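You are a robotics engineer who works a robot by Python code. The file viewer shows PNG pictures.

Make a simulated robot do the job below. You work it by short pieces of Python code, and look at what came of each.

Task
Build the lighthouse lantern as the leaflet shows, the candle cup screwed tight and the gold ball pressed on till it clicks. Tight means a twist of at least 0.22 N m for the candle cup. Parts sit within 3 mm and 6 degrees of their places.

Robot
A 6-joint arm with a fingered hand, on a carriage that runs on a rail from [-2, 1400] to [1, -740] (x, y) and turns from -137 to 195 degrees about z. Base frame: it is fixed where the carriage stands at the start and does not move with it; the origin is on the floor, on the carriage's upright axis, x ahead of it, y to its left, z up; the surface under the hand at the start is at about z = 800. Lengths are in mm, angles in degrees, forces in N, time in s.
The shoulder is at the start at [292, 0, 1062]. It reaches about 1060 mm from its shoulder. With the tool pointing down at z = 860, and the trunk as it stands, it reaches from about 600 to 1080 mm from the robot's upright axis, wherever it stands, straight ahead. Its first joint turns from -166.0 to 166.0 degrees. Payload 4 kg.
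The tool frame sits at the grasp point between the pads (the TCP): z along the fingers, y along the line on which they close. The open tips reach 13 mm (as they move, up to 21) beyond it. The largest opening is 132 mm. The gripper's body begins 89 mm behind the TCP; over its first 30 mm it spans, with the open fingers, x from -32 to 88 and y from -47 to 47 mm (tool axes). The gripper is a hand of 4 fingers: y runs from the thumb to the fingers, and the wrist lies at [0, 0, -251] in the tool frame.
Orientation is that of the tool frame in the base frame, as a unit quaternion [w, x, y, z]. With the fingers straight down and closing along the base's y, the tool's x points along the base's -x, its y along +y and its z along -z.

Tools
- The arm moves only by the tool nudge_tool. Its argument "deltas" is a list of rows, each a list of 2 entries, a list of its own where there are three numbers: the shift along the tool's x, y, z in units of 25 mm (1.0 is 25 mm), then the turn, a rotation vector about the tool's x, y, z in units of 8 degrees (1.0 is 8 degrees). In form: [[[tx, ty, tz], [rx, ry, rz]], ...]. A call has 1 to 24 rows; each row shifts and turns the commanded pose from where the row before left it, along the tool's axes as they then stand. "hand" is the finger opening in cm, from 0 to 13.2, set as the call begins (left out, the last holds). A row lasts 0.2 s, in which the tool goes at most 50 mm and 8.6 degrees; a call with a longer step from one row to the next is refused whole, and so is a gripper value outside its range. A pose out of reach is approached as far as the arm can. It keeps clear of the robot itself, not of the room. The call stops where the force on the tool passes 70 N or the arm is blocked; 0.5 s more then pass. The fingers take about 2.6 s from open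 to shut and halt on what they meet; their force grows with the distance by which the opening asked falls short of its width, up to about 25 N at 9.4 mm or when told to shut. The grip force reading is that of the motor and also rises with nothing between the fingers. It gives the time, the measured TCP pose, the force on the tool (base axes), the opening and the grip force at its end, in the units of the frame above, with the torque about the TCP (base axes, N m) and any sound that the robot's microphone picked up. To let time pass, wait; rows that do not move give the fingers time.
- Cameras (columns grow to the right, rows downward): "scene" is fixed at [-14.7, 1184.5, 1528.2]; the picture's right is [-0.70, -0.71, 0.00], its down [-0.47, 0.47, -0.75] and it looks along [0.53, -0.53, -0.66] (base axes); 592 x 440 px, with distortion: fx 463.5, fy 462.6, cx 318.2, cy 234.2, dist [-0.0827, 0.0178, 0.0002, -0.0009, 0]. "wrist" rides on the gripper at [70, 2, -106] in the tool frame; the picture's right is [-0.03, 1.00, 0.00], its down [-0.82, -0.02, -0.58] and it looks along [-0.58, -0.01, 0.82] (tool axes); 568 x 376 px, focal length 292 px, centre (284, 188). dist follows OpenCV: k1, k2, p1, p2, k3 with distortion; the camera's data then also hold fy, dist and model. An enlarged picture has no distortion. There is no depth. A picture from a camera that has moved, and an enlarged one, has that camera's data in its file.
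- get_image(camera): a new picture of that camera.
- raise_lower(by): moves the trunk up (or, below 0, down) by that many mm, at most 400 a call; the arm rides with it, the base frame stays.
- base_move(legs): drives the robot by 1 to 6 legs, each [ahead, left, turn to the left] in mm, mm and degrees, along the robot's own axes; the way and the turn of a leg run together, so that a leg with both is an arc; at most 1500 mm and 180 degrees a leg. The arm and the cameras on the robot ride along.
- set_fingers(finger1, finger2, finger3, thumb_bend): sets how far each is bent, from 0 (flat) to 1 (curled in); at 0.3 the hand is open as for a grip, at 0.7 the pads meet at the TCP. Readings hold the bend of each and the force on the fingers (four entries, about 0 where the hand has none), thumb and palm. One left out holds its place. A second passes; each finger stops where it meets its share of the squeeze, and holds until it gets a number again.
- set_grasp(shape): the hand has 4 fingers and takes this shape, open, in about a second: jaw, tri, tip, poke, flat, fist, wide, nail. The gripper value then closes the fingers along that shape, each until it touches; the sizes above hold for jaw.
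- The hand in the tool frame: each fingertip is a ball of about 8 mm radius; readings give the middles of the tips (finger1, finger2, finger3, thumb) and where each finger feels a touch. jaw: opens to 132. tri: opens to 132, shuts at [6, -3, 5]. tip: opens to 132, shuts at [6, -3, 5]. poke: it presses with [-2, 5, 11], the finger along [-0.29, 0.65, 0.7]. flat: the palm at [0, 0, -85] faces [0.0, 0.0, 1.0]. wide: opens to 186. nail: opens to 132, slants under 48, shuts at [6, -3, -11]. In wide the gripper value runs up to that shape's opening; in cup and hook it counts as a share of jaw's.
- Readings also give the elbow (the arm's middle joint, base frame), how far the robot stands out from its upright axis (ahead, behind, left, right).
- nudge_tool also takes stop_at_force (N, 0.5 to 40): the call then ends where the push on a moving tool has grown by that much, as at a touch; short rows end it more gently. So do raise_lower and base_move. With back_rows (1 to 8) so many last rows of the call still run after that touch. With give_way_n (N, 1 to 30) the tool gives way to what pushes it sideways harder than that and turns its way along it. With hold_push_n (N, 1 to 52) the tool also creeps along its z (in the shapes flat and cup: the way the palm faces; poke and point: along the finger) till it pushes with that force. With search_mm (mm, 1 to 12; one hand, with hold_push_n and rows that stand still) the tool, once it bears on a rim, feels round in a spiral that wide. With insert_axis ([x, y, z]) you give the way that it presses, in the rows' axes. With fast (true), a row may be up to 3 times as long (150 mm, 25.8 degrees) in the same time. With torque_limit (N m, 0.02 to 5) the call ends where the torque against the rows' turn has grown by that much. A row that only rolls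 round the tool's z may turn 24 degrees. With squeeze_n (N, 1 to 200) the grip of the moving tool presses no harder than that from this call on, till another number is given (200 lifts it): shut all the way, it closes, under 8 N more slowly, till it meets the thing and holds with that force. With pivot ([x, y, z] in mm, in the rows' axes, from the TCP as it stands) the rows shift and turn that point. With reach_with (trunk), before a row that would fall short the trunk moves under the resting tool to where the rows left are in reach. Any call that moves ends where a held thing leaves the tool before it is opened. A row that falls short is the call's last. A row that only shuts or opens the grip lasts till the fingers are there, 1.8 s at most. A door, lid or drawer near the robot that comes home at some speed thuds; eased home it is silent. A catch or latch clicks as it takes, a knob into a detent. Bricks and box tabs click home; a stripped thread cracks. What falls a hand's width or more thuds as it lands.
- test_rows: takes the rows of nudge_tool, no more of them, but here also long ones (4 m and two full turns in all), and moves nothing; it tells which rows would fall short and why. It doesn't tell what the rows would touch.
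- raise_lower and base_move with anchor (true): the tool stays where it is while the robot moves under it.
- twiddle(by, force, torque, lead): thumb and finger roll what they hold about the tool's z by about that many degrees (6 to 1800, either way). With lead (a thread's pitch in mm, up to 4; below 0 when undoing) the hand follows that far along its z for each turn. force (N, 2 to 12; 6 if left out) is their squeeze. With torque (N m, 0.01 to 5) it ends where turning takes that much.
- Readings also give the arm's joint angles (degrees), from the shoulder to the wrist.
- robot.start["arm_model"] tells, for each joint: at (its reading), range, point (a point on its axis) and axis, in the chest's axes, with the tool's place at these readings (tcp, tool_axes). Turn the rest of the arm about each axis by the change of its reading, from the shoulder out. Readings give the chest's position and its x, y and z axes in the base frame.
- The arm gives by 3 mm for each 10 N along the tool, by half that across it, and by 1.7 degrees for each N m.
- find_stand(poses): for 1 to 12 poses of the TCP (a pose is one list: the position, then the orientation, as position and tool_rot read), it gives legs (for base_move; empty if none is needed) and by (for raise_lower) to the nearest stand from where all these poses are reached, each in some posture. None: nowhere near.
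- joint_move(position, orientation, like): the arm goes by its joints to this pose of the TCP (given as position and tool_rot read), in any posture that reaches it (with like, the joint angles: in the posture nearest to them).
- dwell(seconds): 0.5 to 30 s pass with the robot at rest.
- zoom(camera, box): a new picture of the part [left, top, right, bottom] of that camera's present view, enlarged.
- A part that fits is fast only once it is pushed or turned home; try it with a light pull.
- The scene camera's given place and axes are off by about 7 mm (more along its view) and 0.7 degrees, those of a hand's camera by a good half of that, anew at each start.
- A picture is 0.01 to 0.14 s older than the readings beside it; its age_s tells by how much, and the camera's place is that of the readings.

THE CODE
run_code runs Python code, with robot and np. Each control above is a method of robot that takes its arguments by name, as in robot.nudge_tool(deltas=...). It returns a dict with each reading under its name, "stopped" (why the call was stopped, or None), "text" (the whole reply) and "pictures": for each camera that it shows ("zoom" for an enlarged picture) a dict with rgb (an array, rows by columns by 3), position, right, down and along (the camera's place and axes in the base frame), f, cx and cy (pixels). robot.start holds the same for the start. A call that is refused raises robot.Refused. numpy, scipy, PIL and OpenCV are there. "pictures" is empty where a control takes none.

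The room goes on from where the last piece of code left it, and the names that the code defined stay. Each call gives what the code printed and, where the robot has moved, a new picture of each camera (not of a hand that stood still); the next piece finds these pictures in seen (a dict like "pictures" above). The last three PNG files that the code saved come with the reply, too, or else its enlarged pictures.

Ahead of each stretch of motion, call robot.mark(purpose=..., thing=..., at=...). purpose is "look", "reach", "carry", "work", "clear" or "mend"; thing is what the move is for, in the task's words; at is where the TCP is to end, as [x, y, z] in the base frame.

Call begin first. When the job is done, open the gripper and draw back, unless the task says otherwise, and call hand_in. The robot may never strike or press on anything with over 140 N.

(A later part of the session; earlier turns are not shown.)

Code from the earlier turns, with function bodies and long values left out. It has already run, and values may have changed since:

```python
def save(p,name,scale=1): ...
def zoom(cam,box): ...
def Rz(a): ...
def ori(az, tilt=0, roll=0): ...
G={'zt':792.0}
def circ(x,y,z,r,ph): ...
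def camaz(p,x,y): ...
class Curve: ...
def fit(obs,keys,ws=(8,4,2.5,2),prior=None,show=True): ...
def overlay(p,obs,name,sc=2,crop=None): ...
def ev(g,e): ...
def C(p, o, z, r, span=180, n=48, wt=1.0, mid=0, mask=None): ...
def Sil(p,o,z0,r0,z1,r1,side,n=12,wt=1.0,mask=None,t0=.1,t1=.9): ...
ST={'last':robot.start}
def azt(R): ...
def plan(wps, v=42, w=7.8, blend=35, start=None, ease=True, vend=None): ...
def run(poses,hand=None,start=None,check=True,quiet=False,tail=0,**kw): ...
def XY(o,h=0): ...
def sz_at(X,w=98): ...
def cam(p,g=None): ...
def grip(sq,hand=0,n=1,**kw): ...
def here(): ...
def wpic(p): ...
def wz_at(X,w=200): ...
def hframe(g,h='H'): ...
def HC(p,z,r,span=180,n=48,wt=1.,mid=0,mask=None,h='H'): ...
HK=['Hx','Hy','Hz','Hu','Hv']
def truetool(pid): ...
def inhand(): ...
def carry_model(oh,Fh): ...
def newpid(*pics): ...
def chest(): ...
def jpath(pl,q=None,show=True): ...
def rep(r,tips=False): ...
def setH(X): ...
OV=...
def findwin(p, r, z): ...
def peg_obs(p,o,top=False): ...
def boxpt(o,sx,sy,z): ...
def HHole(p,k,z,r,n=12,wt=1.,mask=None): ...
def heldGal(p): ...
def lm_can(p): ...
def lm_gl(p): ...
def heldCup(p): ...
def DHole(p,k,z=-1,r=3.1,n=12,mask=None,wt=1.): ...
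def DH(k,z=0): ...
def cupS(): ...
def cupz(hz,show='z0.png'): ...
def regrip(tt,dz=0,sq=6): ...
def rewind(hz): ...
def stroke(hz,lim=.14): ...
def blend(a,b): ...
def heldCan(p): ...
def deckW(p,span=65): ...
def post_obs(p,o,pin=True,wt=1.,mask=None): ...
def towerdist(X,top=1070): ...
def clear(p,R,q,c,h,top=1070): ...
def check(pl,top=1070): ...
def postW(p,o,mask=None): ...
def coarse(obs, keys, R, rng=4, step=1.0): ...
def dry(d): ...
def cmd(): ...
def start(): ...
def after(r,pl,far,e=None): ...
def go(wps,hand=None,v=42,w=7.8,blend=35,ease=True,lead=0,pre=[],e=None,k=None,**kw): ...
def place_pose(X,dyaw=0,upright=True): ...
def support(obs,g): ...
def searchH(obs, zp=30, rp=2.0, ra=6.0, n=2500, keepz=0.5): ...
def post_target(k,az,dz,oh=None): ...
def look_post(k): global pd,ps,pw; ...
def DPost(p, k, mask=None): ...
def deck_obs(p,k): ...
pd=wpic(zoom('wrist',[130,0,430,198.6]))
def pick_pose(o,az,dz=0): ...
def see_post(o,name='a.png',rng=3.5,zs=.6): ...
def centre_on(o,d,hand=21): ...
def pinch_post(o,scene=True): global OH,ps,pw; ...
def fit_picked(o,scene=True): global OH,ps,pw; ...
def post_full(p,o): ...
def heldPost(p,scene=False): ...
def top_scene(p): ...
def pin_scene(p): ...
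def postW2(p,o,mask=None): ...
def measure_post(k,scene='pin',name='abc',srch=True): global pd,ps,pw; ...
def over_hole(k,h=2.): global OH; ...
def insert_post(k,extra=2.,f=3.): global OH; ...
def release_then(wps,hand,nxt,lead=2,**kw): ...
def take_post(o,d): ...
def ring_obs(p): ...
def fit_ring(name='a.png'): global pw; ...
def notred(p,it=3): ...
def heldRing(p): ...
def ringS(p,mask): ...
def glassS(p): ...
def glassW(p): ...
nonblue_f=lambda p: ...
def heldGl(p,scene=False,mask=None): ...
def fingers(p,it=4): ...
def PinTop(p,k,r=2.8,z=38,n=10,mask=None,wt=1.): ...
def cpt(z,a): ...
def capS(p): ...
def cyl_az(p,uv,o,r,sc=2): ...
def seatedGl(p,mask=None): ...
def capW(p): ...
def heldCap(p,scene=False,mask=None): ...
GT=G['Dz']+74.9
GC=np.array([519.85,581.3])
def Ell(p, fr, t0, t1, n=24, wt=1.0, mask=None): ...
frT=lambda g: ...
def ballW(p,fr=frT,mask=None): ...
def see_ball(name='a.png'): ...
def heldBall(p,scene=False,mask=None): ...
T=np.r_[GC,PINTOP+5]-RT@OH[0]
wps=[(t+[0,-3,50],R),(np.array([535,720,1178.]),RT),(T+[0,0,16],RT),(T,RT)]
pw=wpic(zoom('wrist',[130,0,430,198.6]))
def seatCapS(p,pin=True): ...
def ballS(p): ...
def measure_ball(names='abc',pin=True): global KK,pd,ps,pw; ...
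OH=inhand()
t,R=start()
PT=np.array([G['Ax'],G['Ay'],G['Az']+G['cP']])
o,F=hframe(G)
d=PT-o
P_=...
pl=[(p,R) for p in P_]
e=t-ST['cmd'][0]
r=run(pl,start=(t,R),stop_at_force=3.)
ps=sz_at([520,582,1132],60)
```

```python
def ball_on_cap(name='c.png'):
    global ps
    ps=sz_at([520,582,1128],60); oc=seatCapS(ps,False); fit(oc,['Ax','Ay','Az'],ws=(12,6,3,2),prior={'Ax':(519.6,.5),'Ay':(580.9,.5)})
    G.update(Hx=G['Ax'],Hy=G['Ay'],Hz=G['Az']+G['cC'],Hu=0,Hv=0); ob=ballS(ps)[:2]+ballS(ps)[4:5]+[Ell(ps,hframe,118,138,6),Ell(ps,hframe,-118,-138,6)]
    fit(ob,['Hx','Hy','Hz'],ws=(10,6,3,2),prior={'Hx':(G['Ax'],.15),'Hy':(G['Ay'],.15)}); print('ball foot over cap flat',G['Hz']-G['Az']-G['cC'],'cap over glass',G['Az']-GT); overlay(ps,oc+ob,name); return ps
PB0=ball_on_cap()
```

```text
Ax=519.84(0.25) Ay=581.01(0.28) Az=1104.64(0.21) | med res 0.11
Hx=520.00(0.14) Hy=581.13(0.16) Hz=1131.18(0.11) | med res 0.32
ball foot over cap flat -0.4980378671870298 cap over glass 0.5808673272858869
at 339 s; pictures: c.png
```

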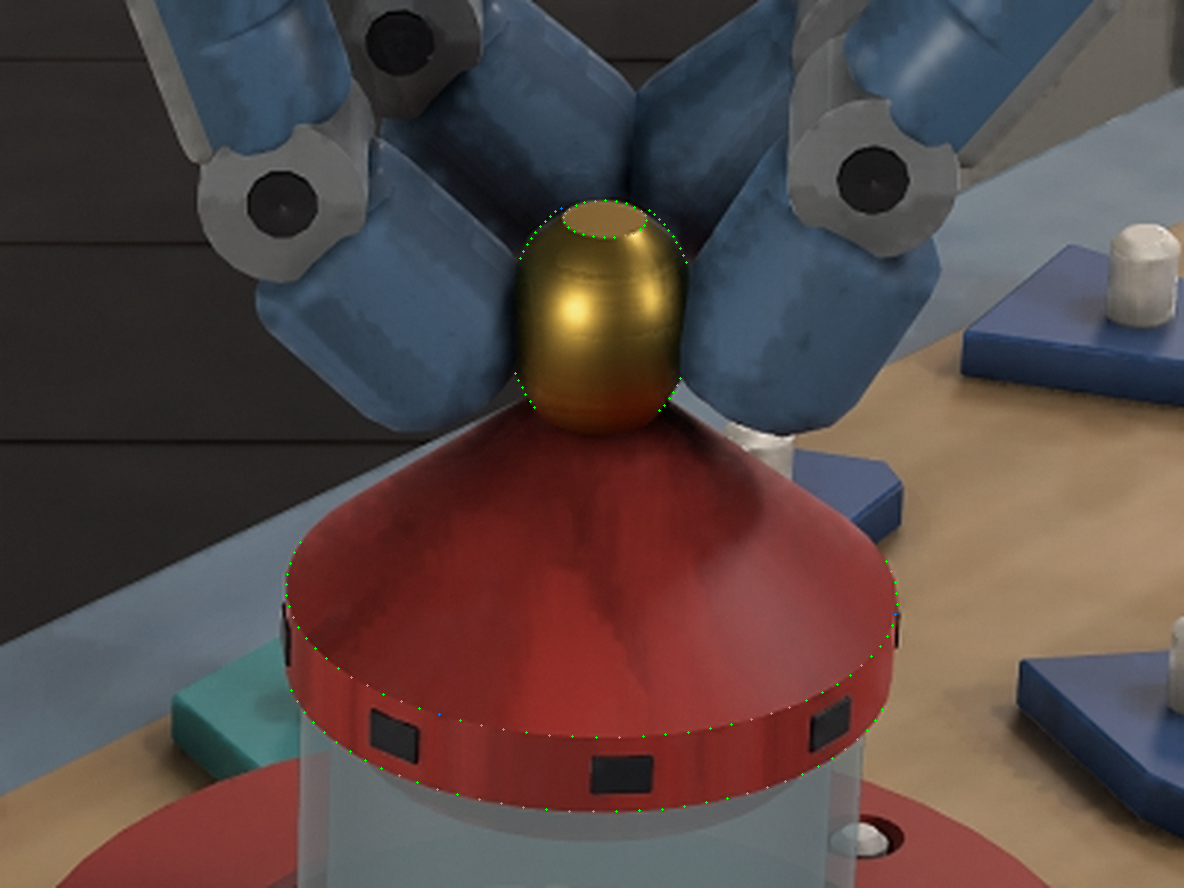

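```python
t,R=start(); robot.mark(purpose='work',thing='gold ball',at=list(t+[0,0,4]))
pl=[(t+[0,0,z],R) for z in(2,4.3)]; e=t-ST['cmd'][0]; r=run(pl,start=(t,R),stop_at_force=5.); after(r,pl,False,e)
G['Az']+=1.5; PB1=ball_on_cap()
```

```text
t 339.7 p [ 527.8  565.5 1149.2] ori [-49.03   0.1   -0.21] F [-0.2, 0.4, -0.7] T [0.01, -0.01, 0.03] w 7.6 ff [5.4, 0.0, 0.0, 0.1, 5.4, 0.1] q [ 75.    8.5  97.5  -0.1  74.  -36.6] []
Ax=520.09(0.35) Ay=581.16(0.39) Az=1106.99(0.28) | med res 0.53
Hx=519.93(0.14) Hy=581.05(0.15) Hz=1133.23(0.10) | med res 0.32
ball foot over cap flat -0.7952459308018192 cap over glass 2.9301062450060726
at 340 s; pictures: scene, wrist, c.png
```

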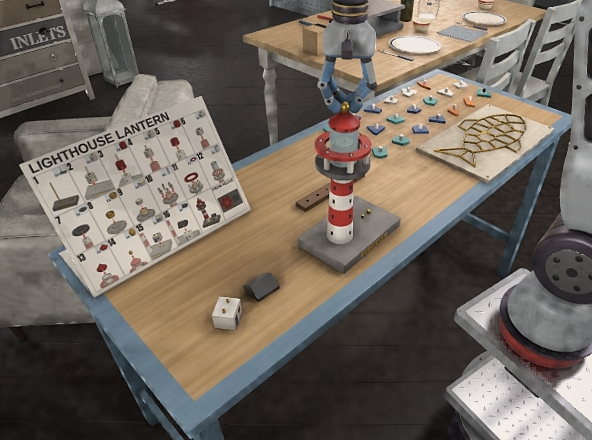

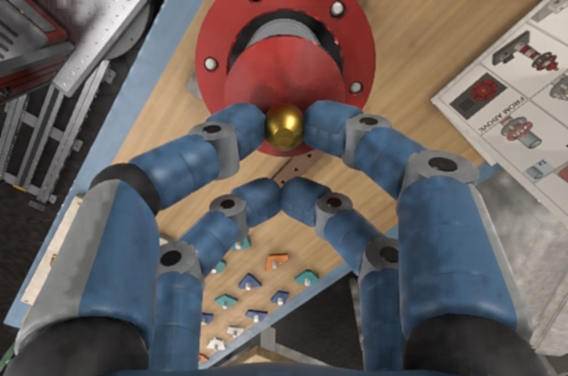

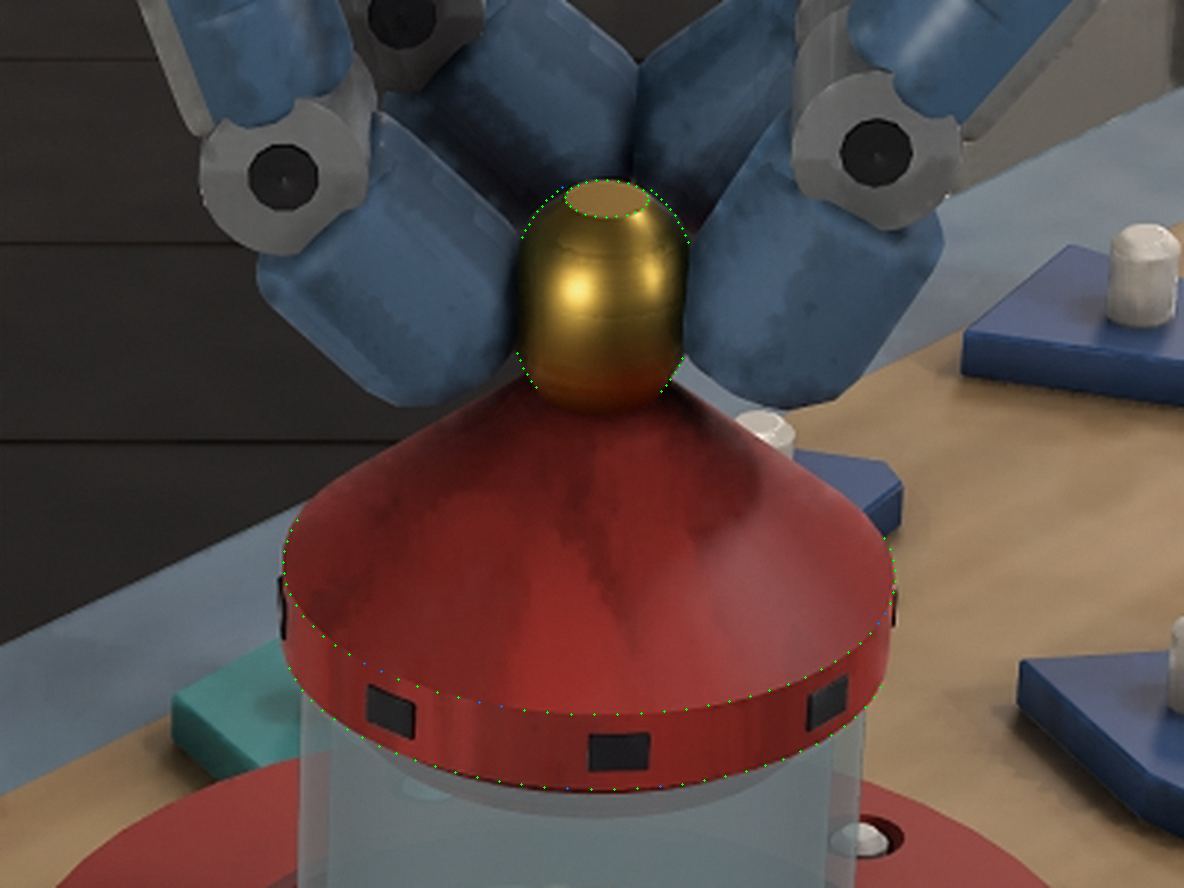

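```python
t,R=start(); robot.mark(purpose='work',thing='gold ball',at=list(t-[0,0,4]))
pl=[(t+[0,0,z],R) for z in(-1.8,-3.4,-5.0)]; e=t-ST['cmd'][0]; r=run(pl,start=(t,R),stop_at_force=5.); after(r,pl,False,e)
G['Az']=GT+.6; PB2=ball_on_cap()
ph=sz_at(XY('ho',20),60); save(ph,'a.png',2); prf=sz_at(XY('rf',14),60); save(prf,'b.png',2)
```

```text
t 340.6 p [ 527.8  567.1 1146.5] ori [-49.03  -0.     0.  ] F [-0.7, -0.5, 3.2] T [0.06, 0.06, -0.06] w 7.1 ff [5.9, 0.1, 0.0, 0.1, 5.4, 0.0] q [ 75.    8.6  97.9  -0.1  73.4 -36.6] []
Ax=519.98(0.28) Ay=581.09(0.32) Az=1104.64(0.24) | med res 0.10
Hx=519.98(0.07) Hy=581.09(0.08) Hz=1130.79(0.06) | med res 0.31
ball foot over cap flat -0.8798425992589713 cap over glass 0.5736895257448396
at 341 s; pictures: scene, wrist, c.png, a.png, b.png
```

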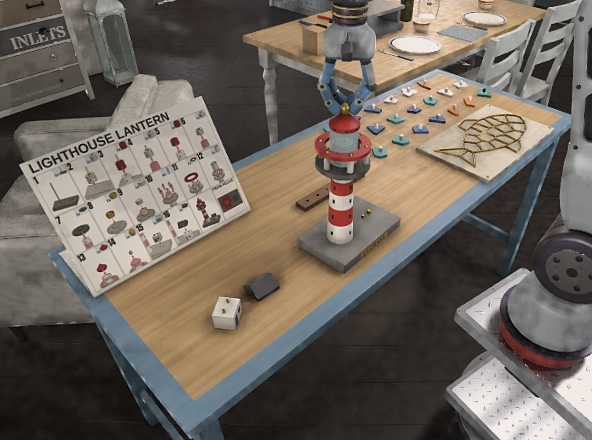

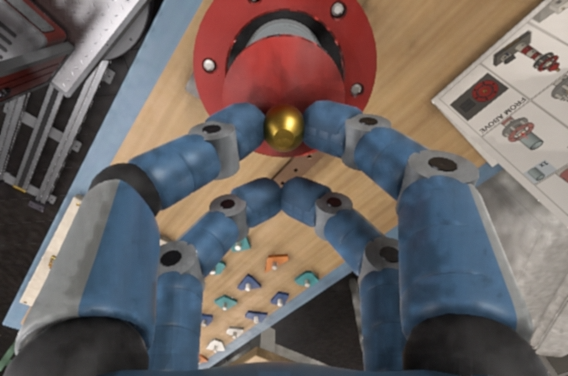

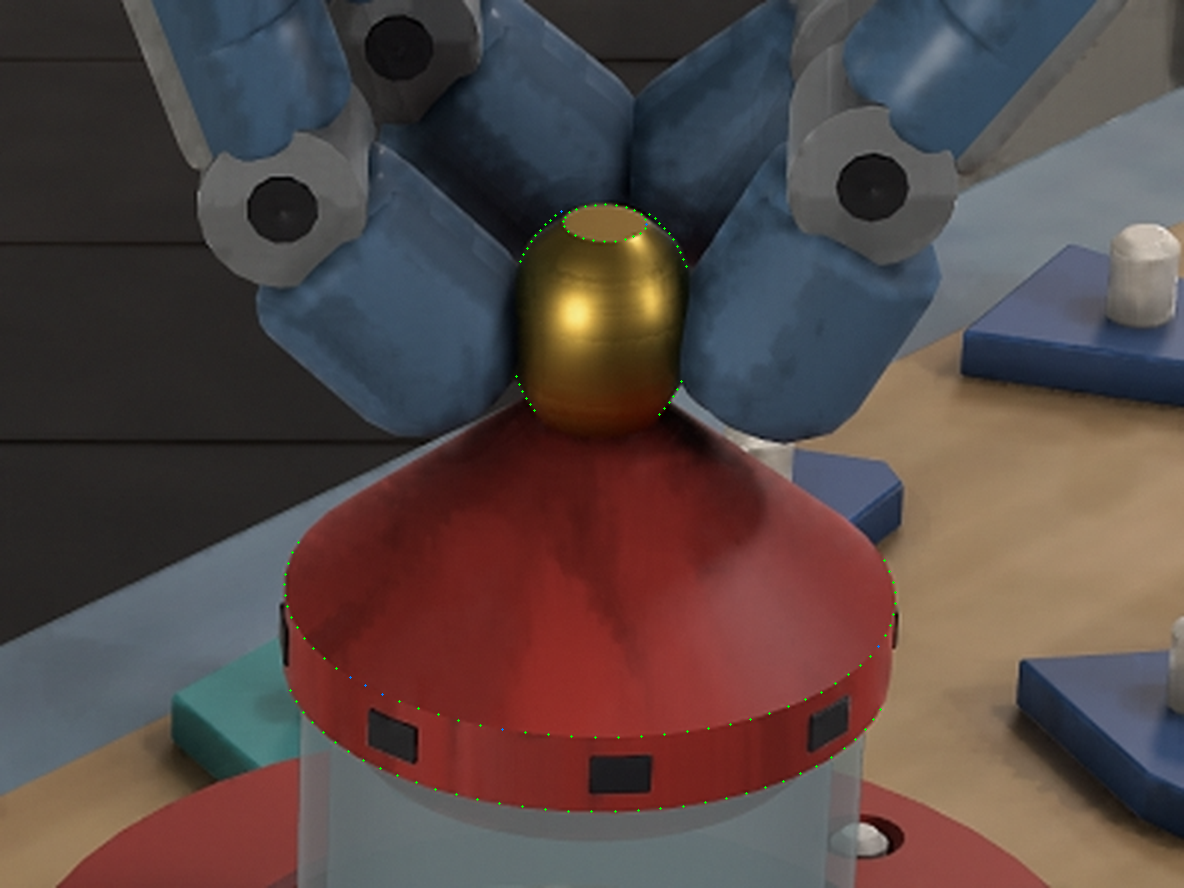

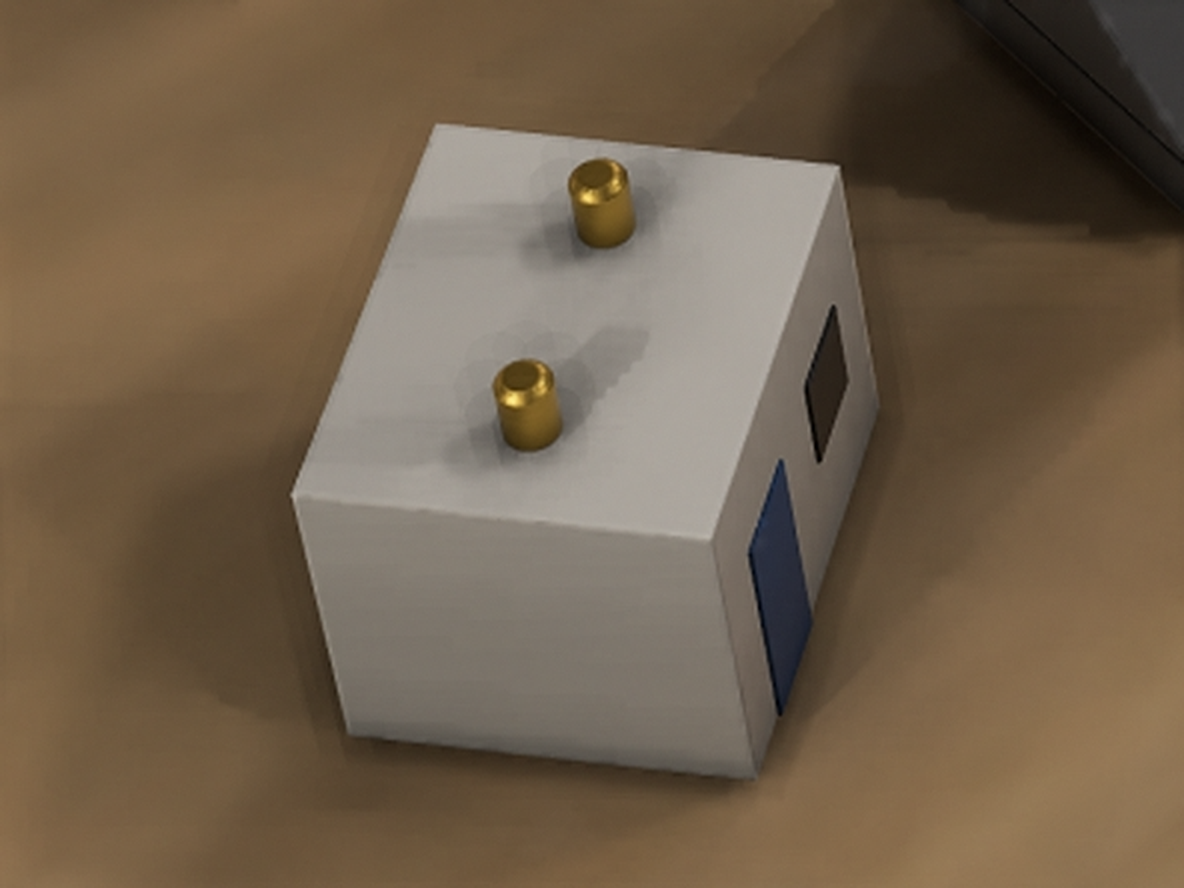

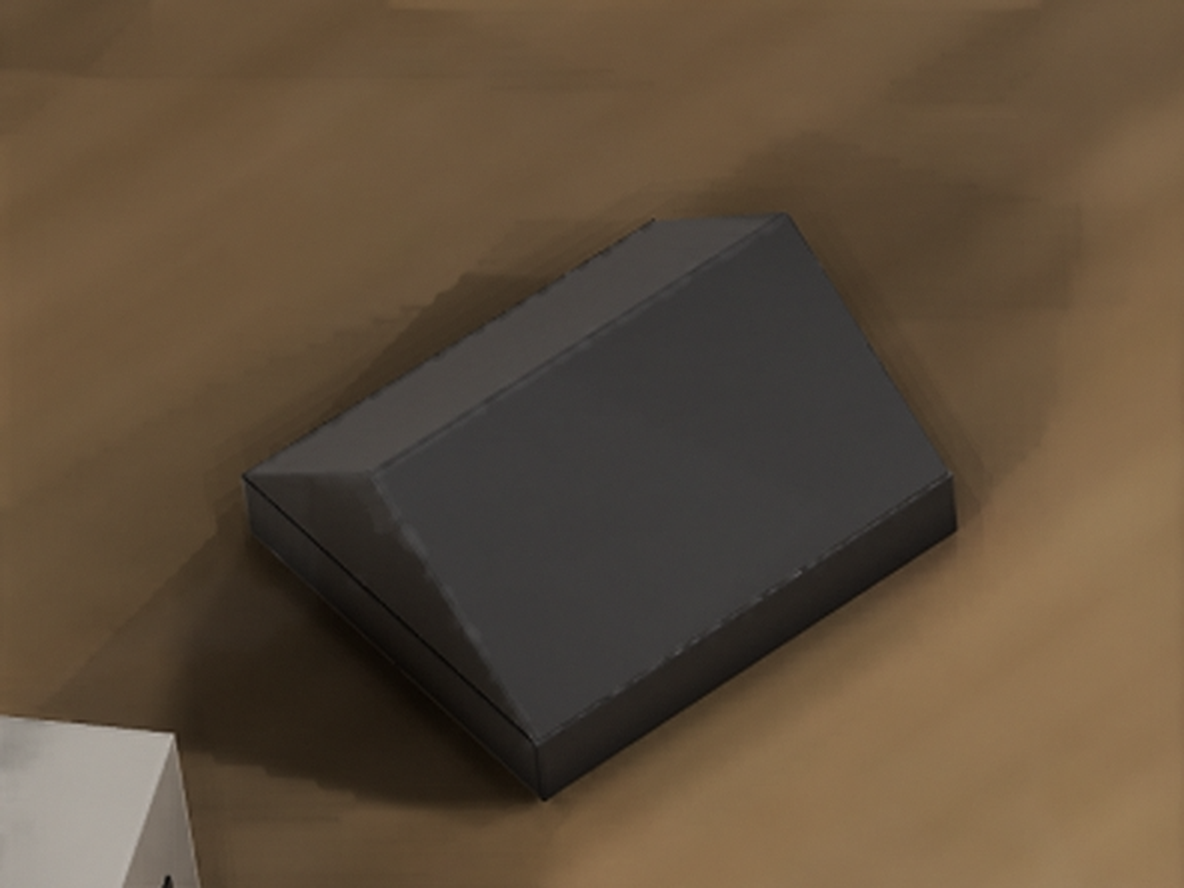

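```python
def bframe(g):
    o,F=hframe(g); return o,F@Rz(g['Ha'])
def lv(g,A): return np.array([ev(g,e) for e in A],float)
def HL(p,A,B,n=12,wt=1.,mask=None,t0=.06,t1=.94):
    def fn(g,c,t):
        o,F=bframe(g); a,b=lv(g,A),lv(g,B); return o+(a+(b-a)*t[:,None])@F.T
    return Curve(p,fn,np.linspace(t0,t1,n),wt,mask)
def HCl(p,cx,z,r,span=180,mid=0,n=12,wt=1.,mask=None):
    t=camaz(p,G['Hx'],G['Hy'])-G['Ha']+mid+np.linspace(-span,span,n,endpoint=span<180)
    def fn(g,c,t):
        o,F=bframe(g); return o+circ(ev(g,cx),0,ev(g,z),ev(g,r),t)@F.T
    return Curve(p,fn,t,wt,mask)
def poly_edges(p,V,Fc,mask=None,inner=.6,n=12,g=None):
    # visible edges of a convex solid with vertices V (expressions) and faces Fc
    o,F=bframe(G); X=np.array([lv(G,v) for v in V]); cp=F.T@(cam(p)['position']-o); ce=X.mean(0); E={}
    for f in Fc:
        nn=np.cross(X[f[1]]-X[f[0]],X[f[2]]-X[f[0]]); nn/=np.linalg.norm(nn); m=X[list(f)].mean(0); nn*=np.sign(nn@(m-ce)); v=nn@(cp-m)/np.linalg.norm(cp-m)
        for a,b in zip(f,f[1:]+f[:1]): E.setdefault((min(a,b),max(a,b)),[]).append(v)
    L=[]
    for (a,b),v in E.items():
        if max(v)>.06 and (min(v)<0 or min(v)>.1): L.append(HL(p,V[a],V[b],n=n,wt=1. if min(v)<0 else inner,mask=mask))
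    return L
HV=[(sx+'hoL/2',sy+'hoW/2',z) for z in('0','hoh') for sx,sy in(('','-'),('',''),('-',''),('-','-'))]
HF=[(0,1,2,3),(4,5,6,7),(0,1,5,4),(1,2,6,5),(2,3,7,6),(3,0,4,7)]
RV=[(sx+'rfL/2',sy+'rfW/2',z) for z in('0','rfe') for sx,sy in(('','-'),('',''),('-',''),('-','-'))]+[('rfL/2','0','rfh'),('-rfL/2','0','rfh')]
RF=[(0,1,2,3),(0,1,5,8,4),(2,3,7,9,6),(1,2,6,5),(3,0,4,7),(5,6,9,8),(7,4,8,9)]
G.update(hp1=12.,hp2=-12.,hpr=3.,hph=9.)
def housepegs(p,mask=None): return sum([[HCl(p,c,'hoh','hpr',span=60,n=7,mask=mask),HCl(p,c,'hoh+hph-1.2','hpr',span=80,mid=180,n=9,mask=mask)] for c in('hp1','hp2')],[])
def houseM(p,mask=None): return poly_edges(p,HV,HF,mask)+housepegs(p,mask)
def roofM(p,mask=None): return poly_edges(p,RV,RF,mask)
setH(XY('ho',0)); G['Ha']=G['hoa']; ob=houseM(ph); fit(ob,['Hx','Hy','Ha','hoL','hoW','hoh','hp1','hp2','hpr','hph'],ws=(10,6,3,2)); overlay(ph,ob,'a.png',sc=1); G.update(hox=G['Hx'],hoy=G['Hy'],hoa=G['Ha'])
setH(XY('rf',0)); G['Ha']=G['rfa']; ob=roofM(prf); fit(ob,['Hx','Hy','Ha','rfL','rfW','rfe','rfh'],ws=(8,4,2)); overlay(prf,ob,'b.png',sc=1); G.update(rfx=G['Hx'],rfy=G['Hy'],rfa=G['Ha'])
```

```text
Hx=523.20(0.06) Hy=899.08(0.04) Ha=127.58(0.07) hoL=48.17(0.08) hoW=42.04(0.05) hoh=37.63(0.10) hp1=12.91(0.09) hp2=-13.13(0.10) hpr=2.94(0.06) hph=8.10(0.18) | med res 0.11
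Hx=540.43(0.07) Hy=799.86(0.05) Ha=88.15(0.08) rfL=55.76(0.06) rfW=51.58(0.09) rfe=8.86(0.11) rfh=30.15(0.11) | med res 0.32
at 341 s; pictures: a.png, b.png
```

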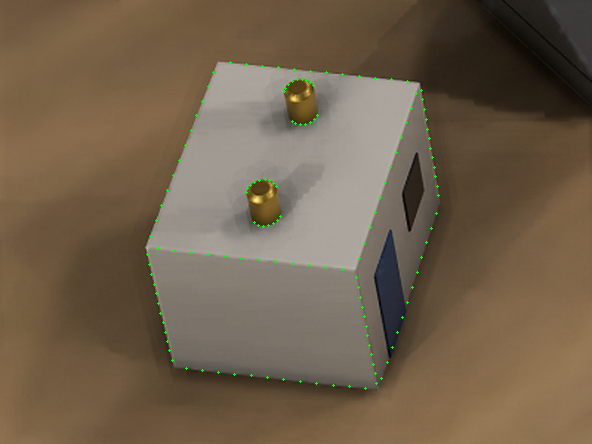

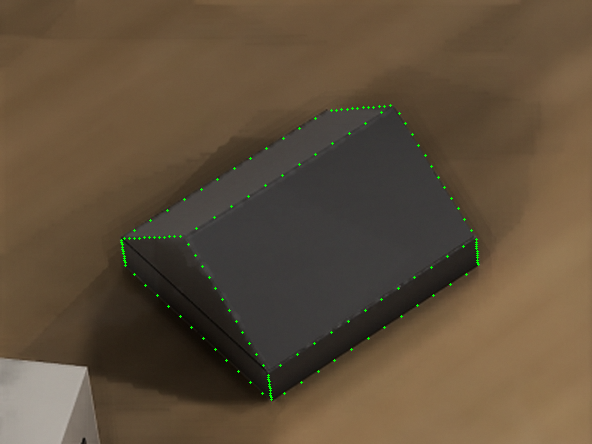

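```python
TC=np.array([-.6,.3,6.6]); TILT=-30
HOUSE=np.array([(G['pg1x']+G['pg2x'])/2,(G['pg1y']+G['pg2y'])/2,827.4]); print(HOUSE,np.degrees(np.arctan2(G['pg1y']-G['pg2y'],G['pg1x']-G['pg2x'])))
def house_pose(X,a,hm=22.8): R=ori(a-180,TILT); return np.array(X)+[0,0,hm]-R@TC,R
t,R=start(); T,RT=house_pose(XY('ho',0),G['hoa']); T1=T-RT[:,2]*8
wps=[(t+[0,0,40],R),(np.array([548,720,1160.]),ori(-51,-12)),(T1-RT[:,2]*60+[0,0,15],RT),(T1,RT)]
pl=plan(wps,44,7.8,35,start=start()); cl=check(pl,1152); print(T,[p.round(0) for p,_ in pl])
q1=jpath(pl,show=False)[-1,:6]
T2,R2_=house_pose(HOUSE+[0,0,14],93.87)
wp2=[(T+[0,0,40],RT),(np.array([395,700,905.]),ori(-72,TILT)),(np.array([385,520,900.]),R2_),(np.array([470,440,890.]),R2_),(T2+[0,-14,8],R2_),(T2,R2_)]
pl2=plan(wp2,42,7.8,45,start=(T,RT)); o=jpath(pl2,q1); c,h=chest(); cl=np.array([clear(p,R,q[:6],c,h,1152) for (p,R),q in zip(pl2,o)]); print(cl.round(0).T); print(o.round(0)); print(T2)
```

```text
[525.9  484.64 827.4 ] 93.91907955235797
end [ 54.  47.  93.  37.  53. -38.   0.] min|J6| 53.0 J5 0.0 37.0 J7 -38.0 -25.0 max step [3. 4. 4. 4. 4. 3.] err 0.0 rows 15
   clearance forearm,wrist,hand [ 87. 103.  32.] at rows [12  7  3]
[524.66 896.7  827.65] [array([ 529.,  566., 1167.]), array([ 532.,  589., 1182.]), array([ 537.,  630., 1175.]), array([ 542.,  671., 1168.]), array([ 546.,  710., 1158.]), array([ 548.,  737., 1131.]), array([ 547.,  758., 1094.]), array([ 547.,  779., 1058.]), array([ 547.,  800., 1022.]), array([546., 821., 985.]), array([546., 842., 949.]), array([545., 863., 912.]), array([538., 879., 875.]), array([531., 889., 848.]), array([527., 894., 835.])]
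end [ 99.  34. 113.  35.  52. -51.   0.] min|J6| 43.0 J5 33.0 46.0 J7 -58.0 -37.0 max step [7. 4. 8. 3. 3. 3.] err 0.0 rows 18
[[ 97.  89.  63.  29.   3.  -9.  -6.  14.  32.  59.  91. 120. 137. 151. 162. 150. 135. 123.]
 [131. 111.  69.  32.   3. -12. -12.  -3.  11.  29.  55.  79.  92. 104. 113. 101.  88.  77.]
 [165. 140. 106.  78.  50.  30.  13.   6.   9.  20.  34.  46.  53.  49.  50.  37.  28.  24.]]
[[ 53.  46.  93.  37.  54. -37.   0.]
 [ 54.  41.  97.  37.  54. -37.   0.]
 [ 57.  37. 105.  39.  51. -39.   0.]
 [ 59.  33. 113.  41.  48. -41.   0.]
 [ 62.  29. 119.  43.  46. -44.   0.]
 [ 66.  25. 126.  45.  44. -46.   0.]
 [ 70.  21. 131.  46.  43. -48.   0.]
 [ 75.  19. 135.  46.  43. -51.   0.]
 [ 81.  18. 137.  45.  43. -53.   0.]
 [ 88.  18. 137.  43.  44. -55.   0.]
 [ 94.  18. 137.  41.  45. -57.   0.]
 [100.  19. 136.  39.  46. -58.   0.]
 [103.  22. 131.  37.  48. -57.   0.]
 [105.  25. 125.  34.  51. -56.   0.]
 [105.  29. 119.  33.  53. -55.   0.]
 [103.  32. 114.  33.  54. -52.   0.]
 [100.  34. 112.  34.  53. -51.   0.]
 [ 99.  34. 113.  35.  52. -51.   0.]]
[525.79 481.85 870.22]
at 341 s; pictures: none, as the robot has not moved
```

```python
def carry_house_wps(T,RT,T2,R2_): return [(T+[0,0,45],RT),(np.array([665,720,950.]),ori(-68,TILT)),(np.array([655,500,925.]),R2_),(T2+[35,-8,10],R2_),(T2,R2_)]
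pl2=plan(carry_house_wps(T,RT,T2,R2_),42,7.8,50,start=(T,RT)); o=jpath(pl2,q1); cl=np.array([clear(p,R_,q[:6],c,h,1152) for (p,R_),q in zip(pl2,o)]); print(cl.round(0).T); print([p.round(0) for p,_ in pl2])
```

```text
end [ 99.  34. 113.  35.  52. -51.   0.] min|J6| 52.0 J5 31.0 37.0 J7 -51.0 -31.0 max step [4. 3. 7. 1. 4. 5.] err 0.0 rows 17
[[ 97.  90.  68.  51.  42.  43.  47.  50.  54.  66.  86. 108. 122. 129. 133. 127. 123.]
 [131. 123. 105.  93.  85.  83.  81.  73.  64.  65.  76.  93.  99.  93.  88.  81.  77.]
 [164. 144. 116.  94.  80.  76.  76.  63.  41.  30.  34.  48.  55.  37.  25.  22.  24.]]
[array([525., 897., 849.]), array([535., 883., 878.]), array([560., 853., 892.]), array([584., 822., 905.]), array([609., 791., 919.]), array([633., 760., 933.]), array([653., 727., 943.]), array([662., 690., 946.]), array([662., 649., 942.]), array([660., 607., 937.]), array([658., 566., 932.]), array([653., 527., 927.]), array([635., 500., 916.]), array([603., 486., 900.]), array([566., 476., 883.]), array([540., 479., 874.]), array([526., 482., 870.])]
at 341 s; pictures: none, as the robot has not moved
```

```python
robot.mark(purpose='clear',thing='gold ball',at=list(wps[0][0]))
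r=rep(robot.set_grasp(shape='jaw'),True); ST['cmd']=cmd()
robot.mark(purpose='reach',thing='house',at=list(T))
wps[0]=(t+[0,0,46],R)
r=go(wps,hand=68,v=44,e=np.array([1.5,-.6,.8]))
pw=wz_at(XY('ho',30),300); save(pw,'a.png',2); ps=sz_at(XY('ho',40),98); save(ps,'b.png',2); save(sz_at([520,582,1090],130),'c.png',2)
```

```text
t 341.5 p [ 529.4  566.1 1144.6] ori [-49.03   0.05  -0.1 ] F [-0.7, 0.1, -0.6] T [0.04, 0.04, 0.01] w 121.9 ff [0.1, 0.0, 0.0, 0.0, 0.0, 0.0] q [ 75.    8.6  98.1  -0.1  73.3 -36.6] []
  tips [[17.9, 70.6, 6.7], [-18.5, 69.0, 7.2], [-18.0, -69.9, 6.8], [18.6, -71.5, 6.0]] touch None
t 345.1 p [525.6 893.3 833.4] ori [-52.2  -29.85   0.09] F [0.1, -0.3, 0.3] T [-0.01, 0.02, 0.02] w 67.8 ff [0.0, 0.0, 0.1, 0.0, 0.0, 0.2] q [ 53.6  46.7  93.6  37.5  53.  -38.6] []
  est [527.21 892.93 833.53] [-52.41 -29.96  -0.03] reading-cmd [-0.11 -0.23  0.67]
at 345 s; pictures: scene, wrist, a.png, b.png, c.png
```

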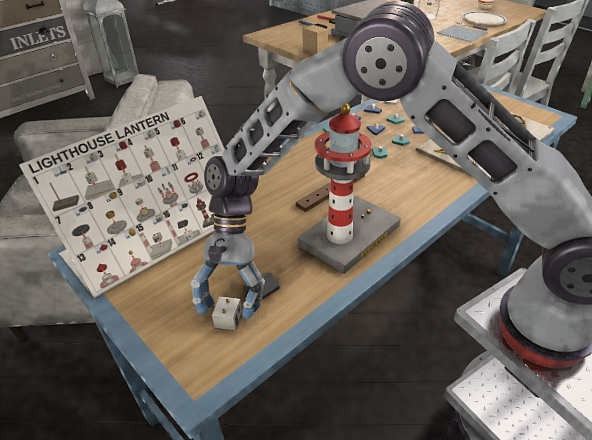

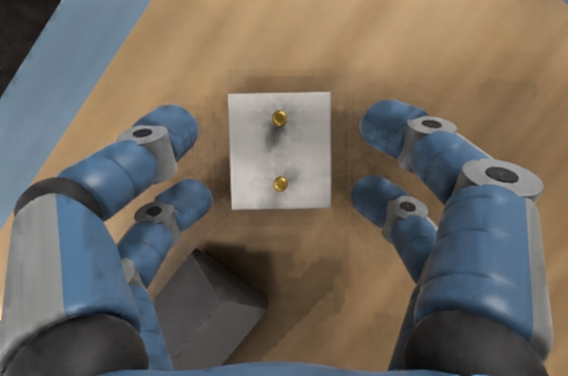

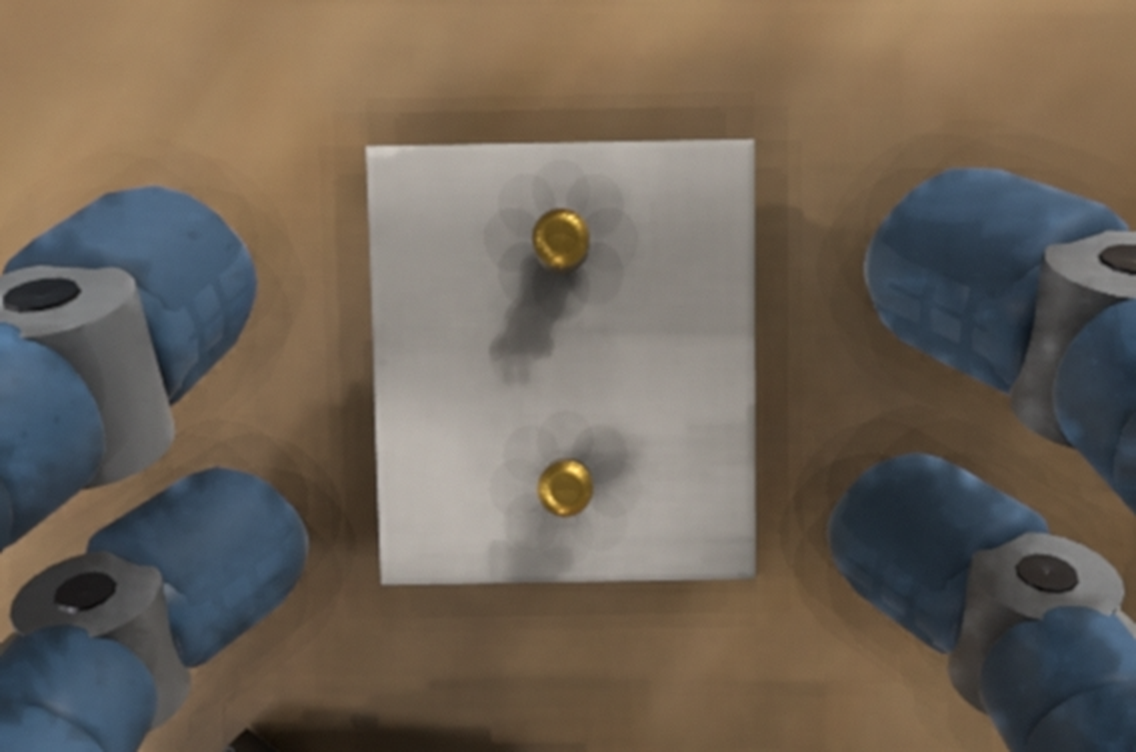

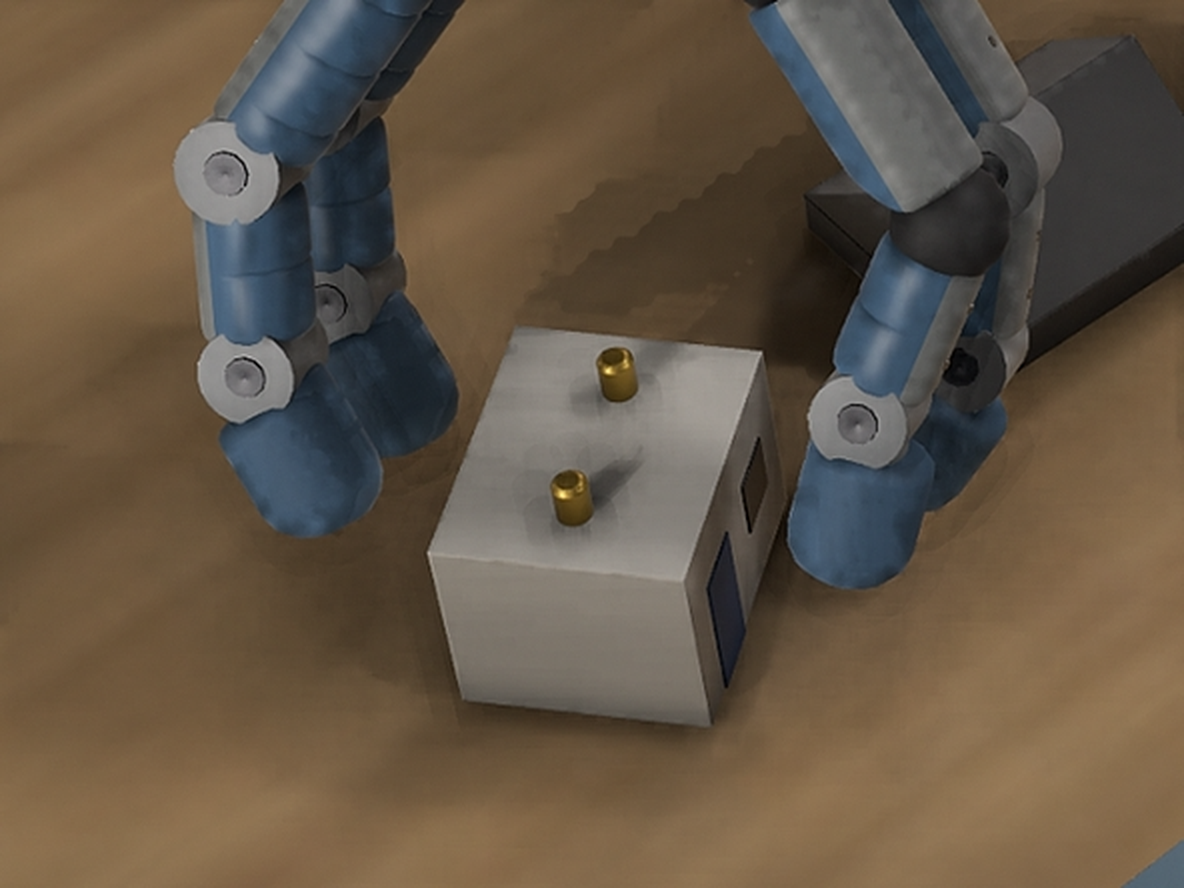

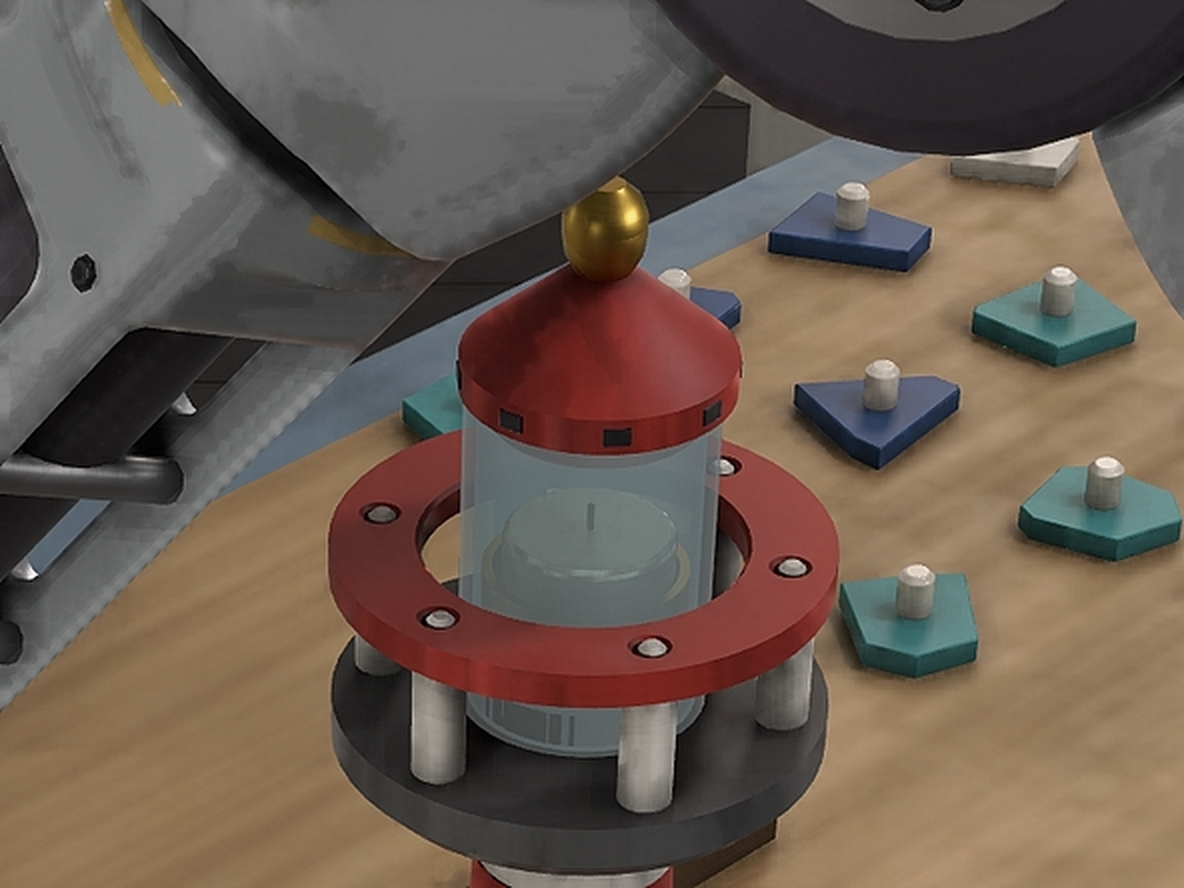

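```python
def houseW(p,mask=None): return poly_edges(p,HV,HF,mask)+[HCl(p,c,'hoh+hph-1.2','hpr',n=16) for c in('hp1','hp2')]
setH(XY('ho',0)); G['Ha']=G['hoa']; k,pr=newpid(pw); ob=houseW(pw)
for i in range(3): pr[f'{k}_{i}']=(0,3)
coarse(ob,[k+'_0',k+'_1'],None,3,.5); fit(ob,list(pr),ws=(5,3,2),prior=pr); ST['est']=truetool(k); overlay(pw,ob,'a.png',sc=1); t,R=here(); print(t-T,azt(R),'est-cmd',t-ST['cmd'][0])
assert np.linalg.norm(t-T1)<4
t,R=start(); r=go([(T,R)],hand=54,v=3.5,ease=False)
r=grip(7)
if min(np.array(r['finger forces'])[[0,1,2,4]])<2: r=grip(7)
ST['cmd']=cmd()
def inhandB():
    t,R=here(); o,F=bframe(G); return R.T@(o-t),R.T@F
def carryB(oh,Fh):
    t,R=here(); o=t+R@oh; Fw=R@Fh; a=Fw[:,2]; G.update(Hx=o[0],Hy=o[1],Hz=o[2],Hu=np.degrees(np.arctan2(a[0],a[2])),Hv=np.degrees(np.arctan2(a[1],a[2])))
    x=hframe(G)[1].T@Fw[:,0]; G['Ha']=np.degrees(np.arctan2(x[1],x[0]))
pw=wz_at(XY('ho',30),300); ps=sz_at(XY('ho',30),80); k,pr=newpid(pw); ob=houseW(pw,fingers(pw))+houseM(ps,fingers(ps)); ks=list(pr); pr['Hz']=(G['zt'],.3)
fit(ob,HK+['Ha']+ks,ws=(8,5,3,2),prior=pr); ST['est']=truetool(k); overlay(pw,ob,'b.png',sc=1); overlay(ps,ob,'c.png'); OH=inhandB(); print(OH[0])
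```

```text
v75_0=0.80(0.24) v75_1=-0.63(0.25) v75_2=0.12(0.12) v75_3=0.04(0.12) v75_4=0.00(0.11) v75_5=0.11(0.08) | med res 0.12
[ 3.35 -4.31  5.99] [-52.31 -29.99  -0.01] est-cmd [ 2.3  -1.15  0.92]
t 346.2 p [521.7 898.4 827.2] ori [-52.21 -29.75   0.14] F [-0.1, -0.1, -0.5] T [-0.01, -0.03, 0.0] w 52.6 ff [0.0, 0.1, 0.1, 0.0, 0.1, 0.0] q [ 53.   47.2  93.7  38.1  52.3 -38.7] []
  est [524.66 896.7  827.65] [-52.42 -29.97  -0.01] reading-cmd [-0.59  0.88  0.56]
t 347.4 p [521.6 898.3 827.1] ori [-52.21 -29.75   0.14] F [-0.2, 0.0, -0.3] T [-0.02, 0.01, 0.02] w 37.6 ff [5.7, 5.0, 4.5, 0.0, 6.0, 0.1] q [ 53.   47.2  93.7  38.1  52.3 -38.8] ['mean force: [-0.06, 0.27, 0.27]']
  tips [[17.8, 26.6, 5.7], [-18.6, 27.4, 5.5], [-17.7, -27.3, 5.3], [19.3, -25.5, 5.8]] touch [[19.0, 21.4, 4.7], [-18.1, 20.7, 5.7], [-19.3, -21.1, 4.9], [18.0, -21.0, 5.6]]
Hx=523.78(0.17) Hy=899.18(0.10) Hz=798.86(0.19) Hu=0.17(0.13) Hv=0.44(0.11) Ha=126.67(0.09) v76_0=0.44(0.27) v76_1=0.47(0.24) v76_2=0.13(0.23) v76_3=0.02(0.11) v76_4=-0.01(0.11) v76_5=0.01(0.10) | med res 0.12
[-12.4    0.13  26.24]
at 347 s; pictures: scene, wrist, a.png, b.png, c.png
```

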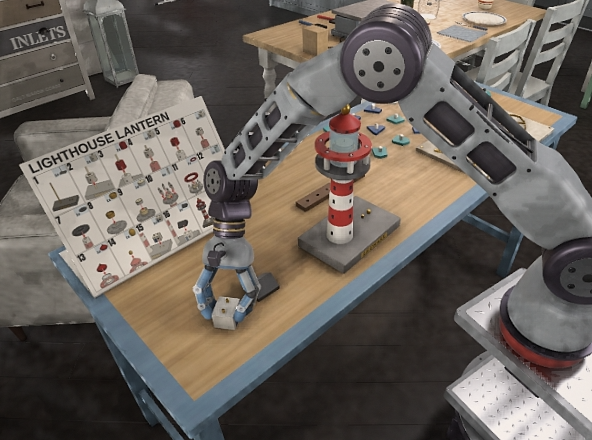

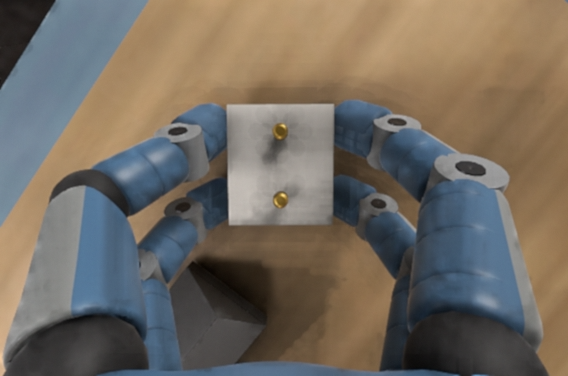

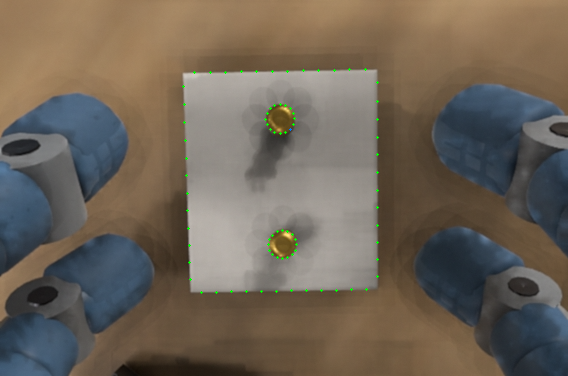

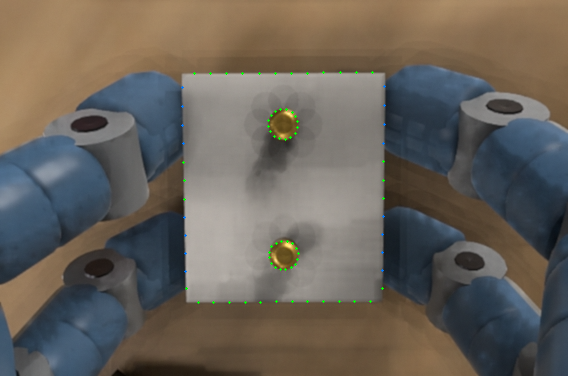

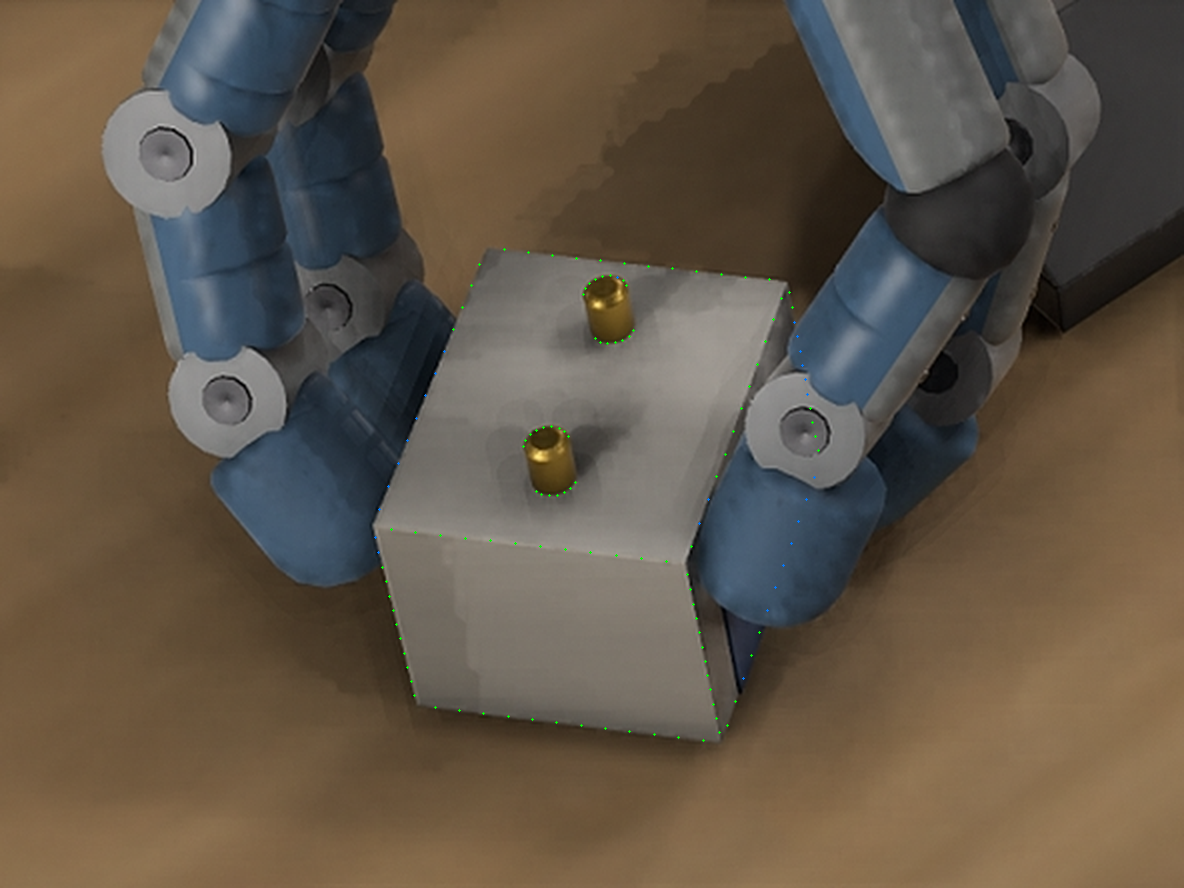

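```python
pp=sz_at(HOUSE+[0,0,3],40); ob=peg_obs(pp,'pg1')+peg_obs(pp,'pg2')
fit(ob,['pg1x','pg1y','pg2x','pg2y','pg1r','pg2r','pg1h','pg2h'],ws=(5,3,2)); overlay(pp,ob,'a.png',sc=1)
PBS=sz_at([520,545,820],130); save(PBS,'b.png',2); save(OV['pegs'],'c.png',1)
```

```text
pg1x=525.15(0.07) pg1y=496.51(0.08) pg2x=526.93(0.07) pg2y=472.50(0.08) pg1r=2.82(0.05) pg2r=4.88(0.04) pg1h=9.38(0.14) pg2h=9.14(0.14) | med res 0.30
at 347 s; pictures: a.png, b.png, c.png
```

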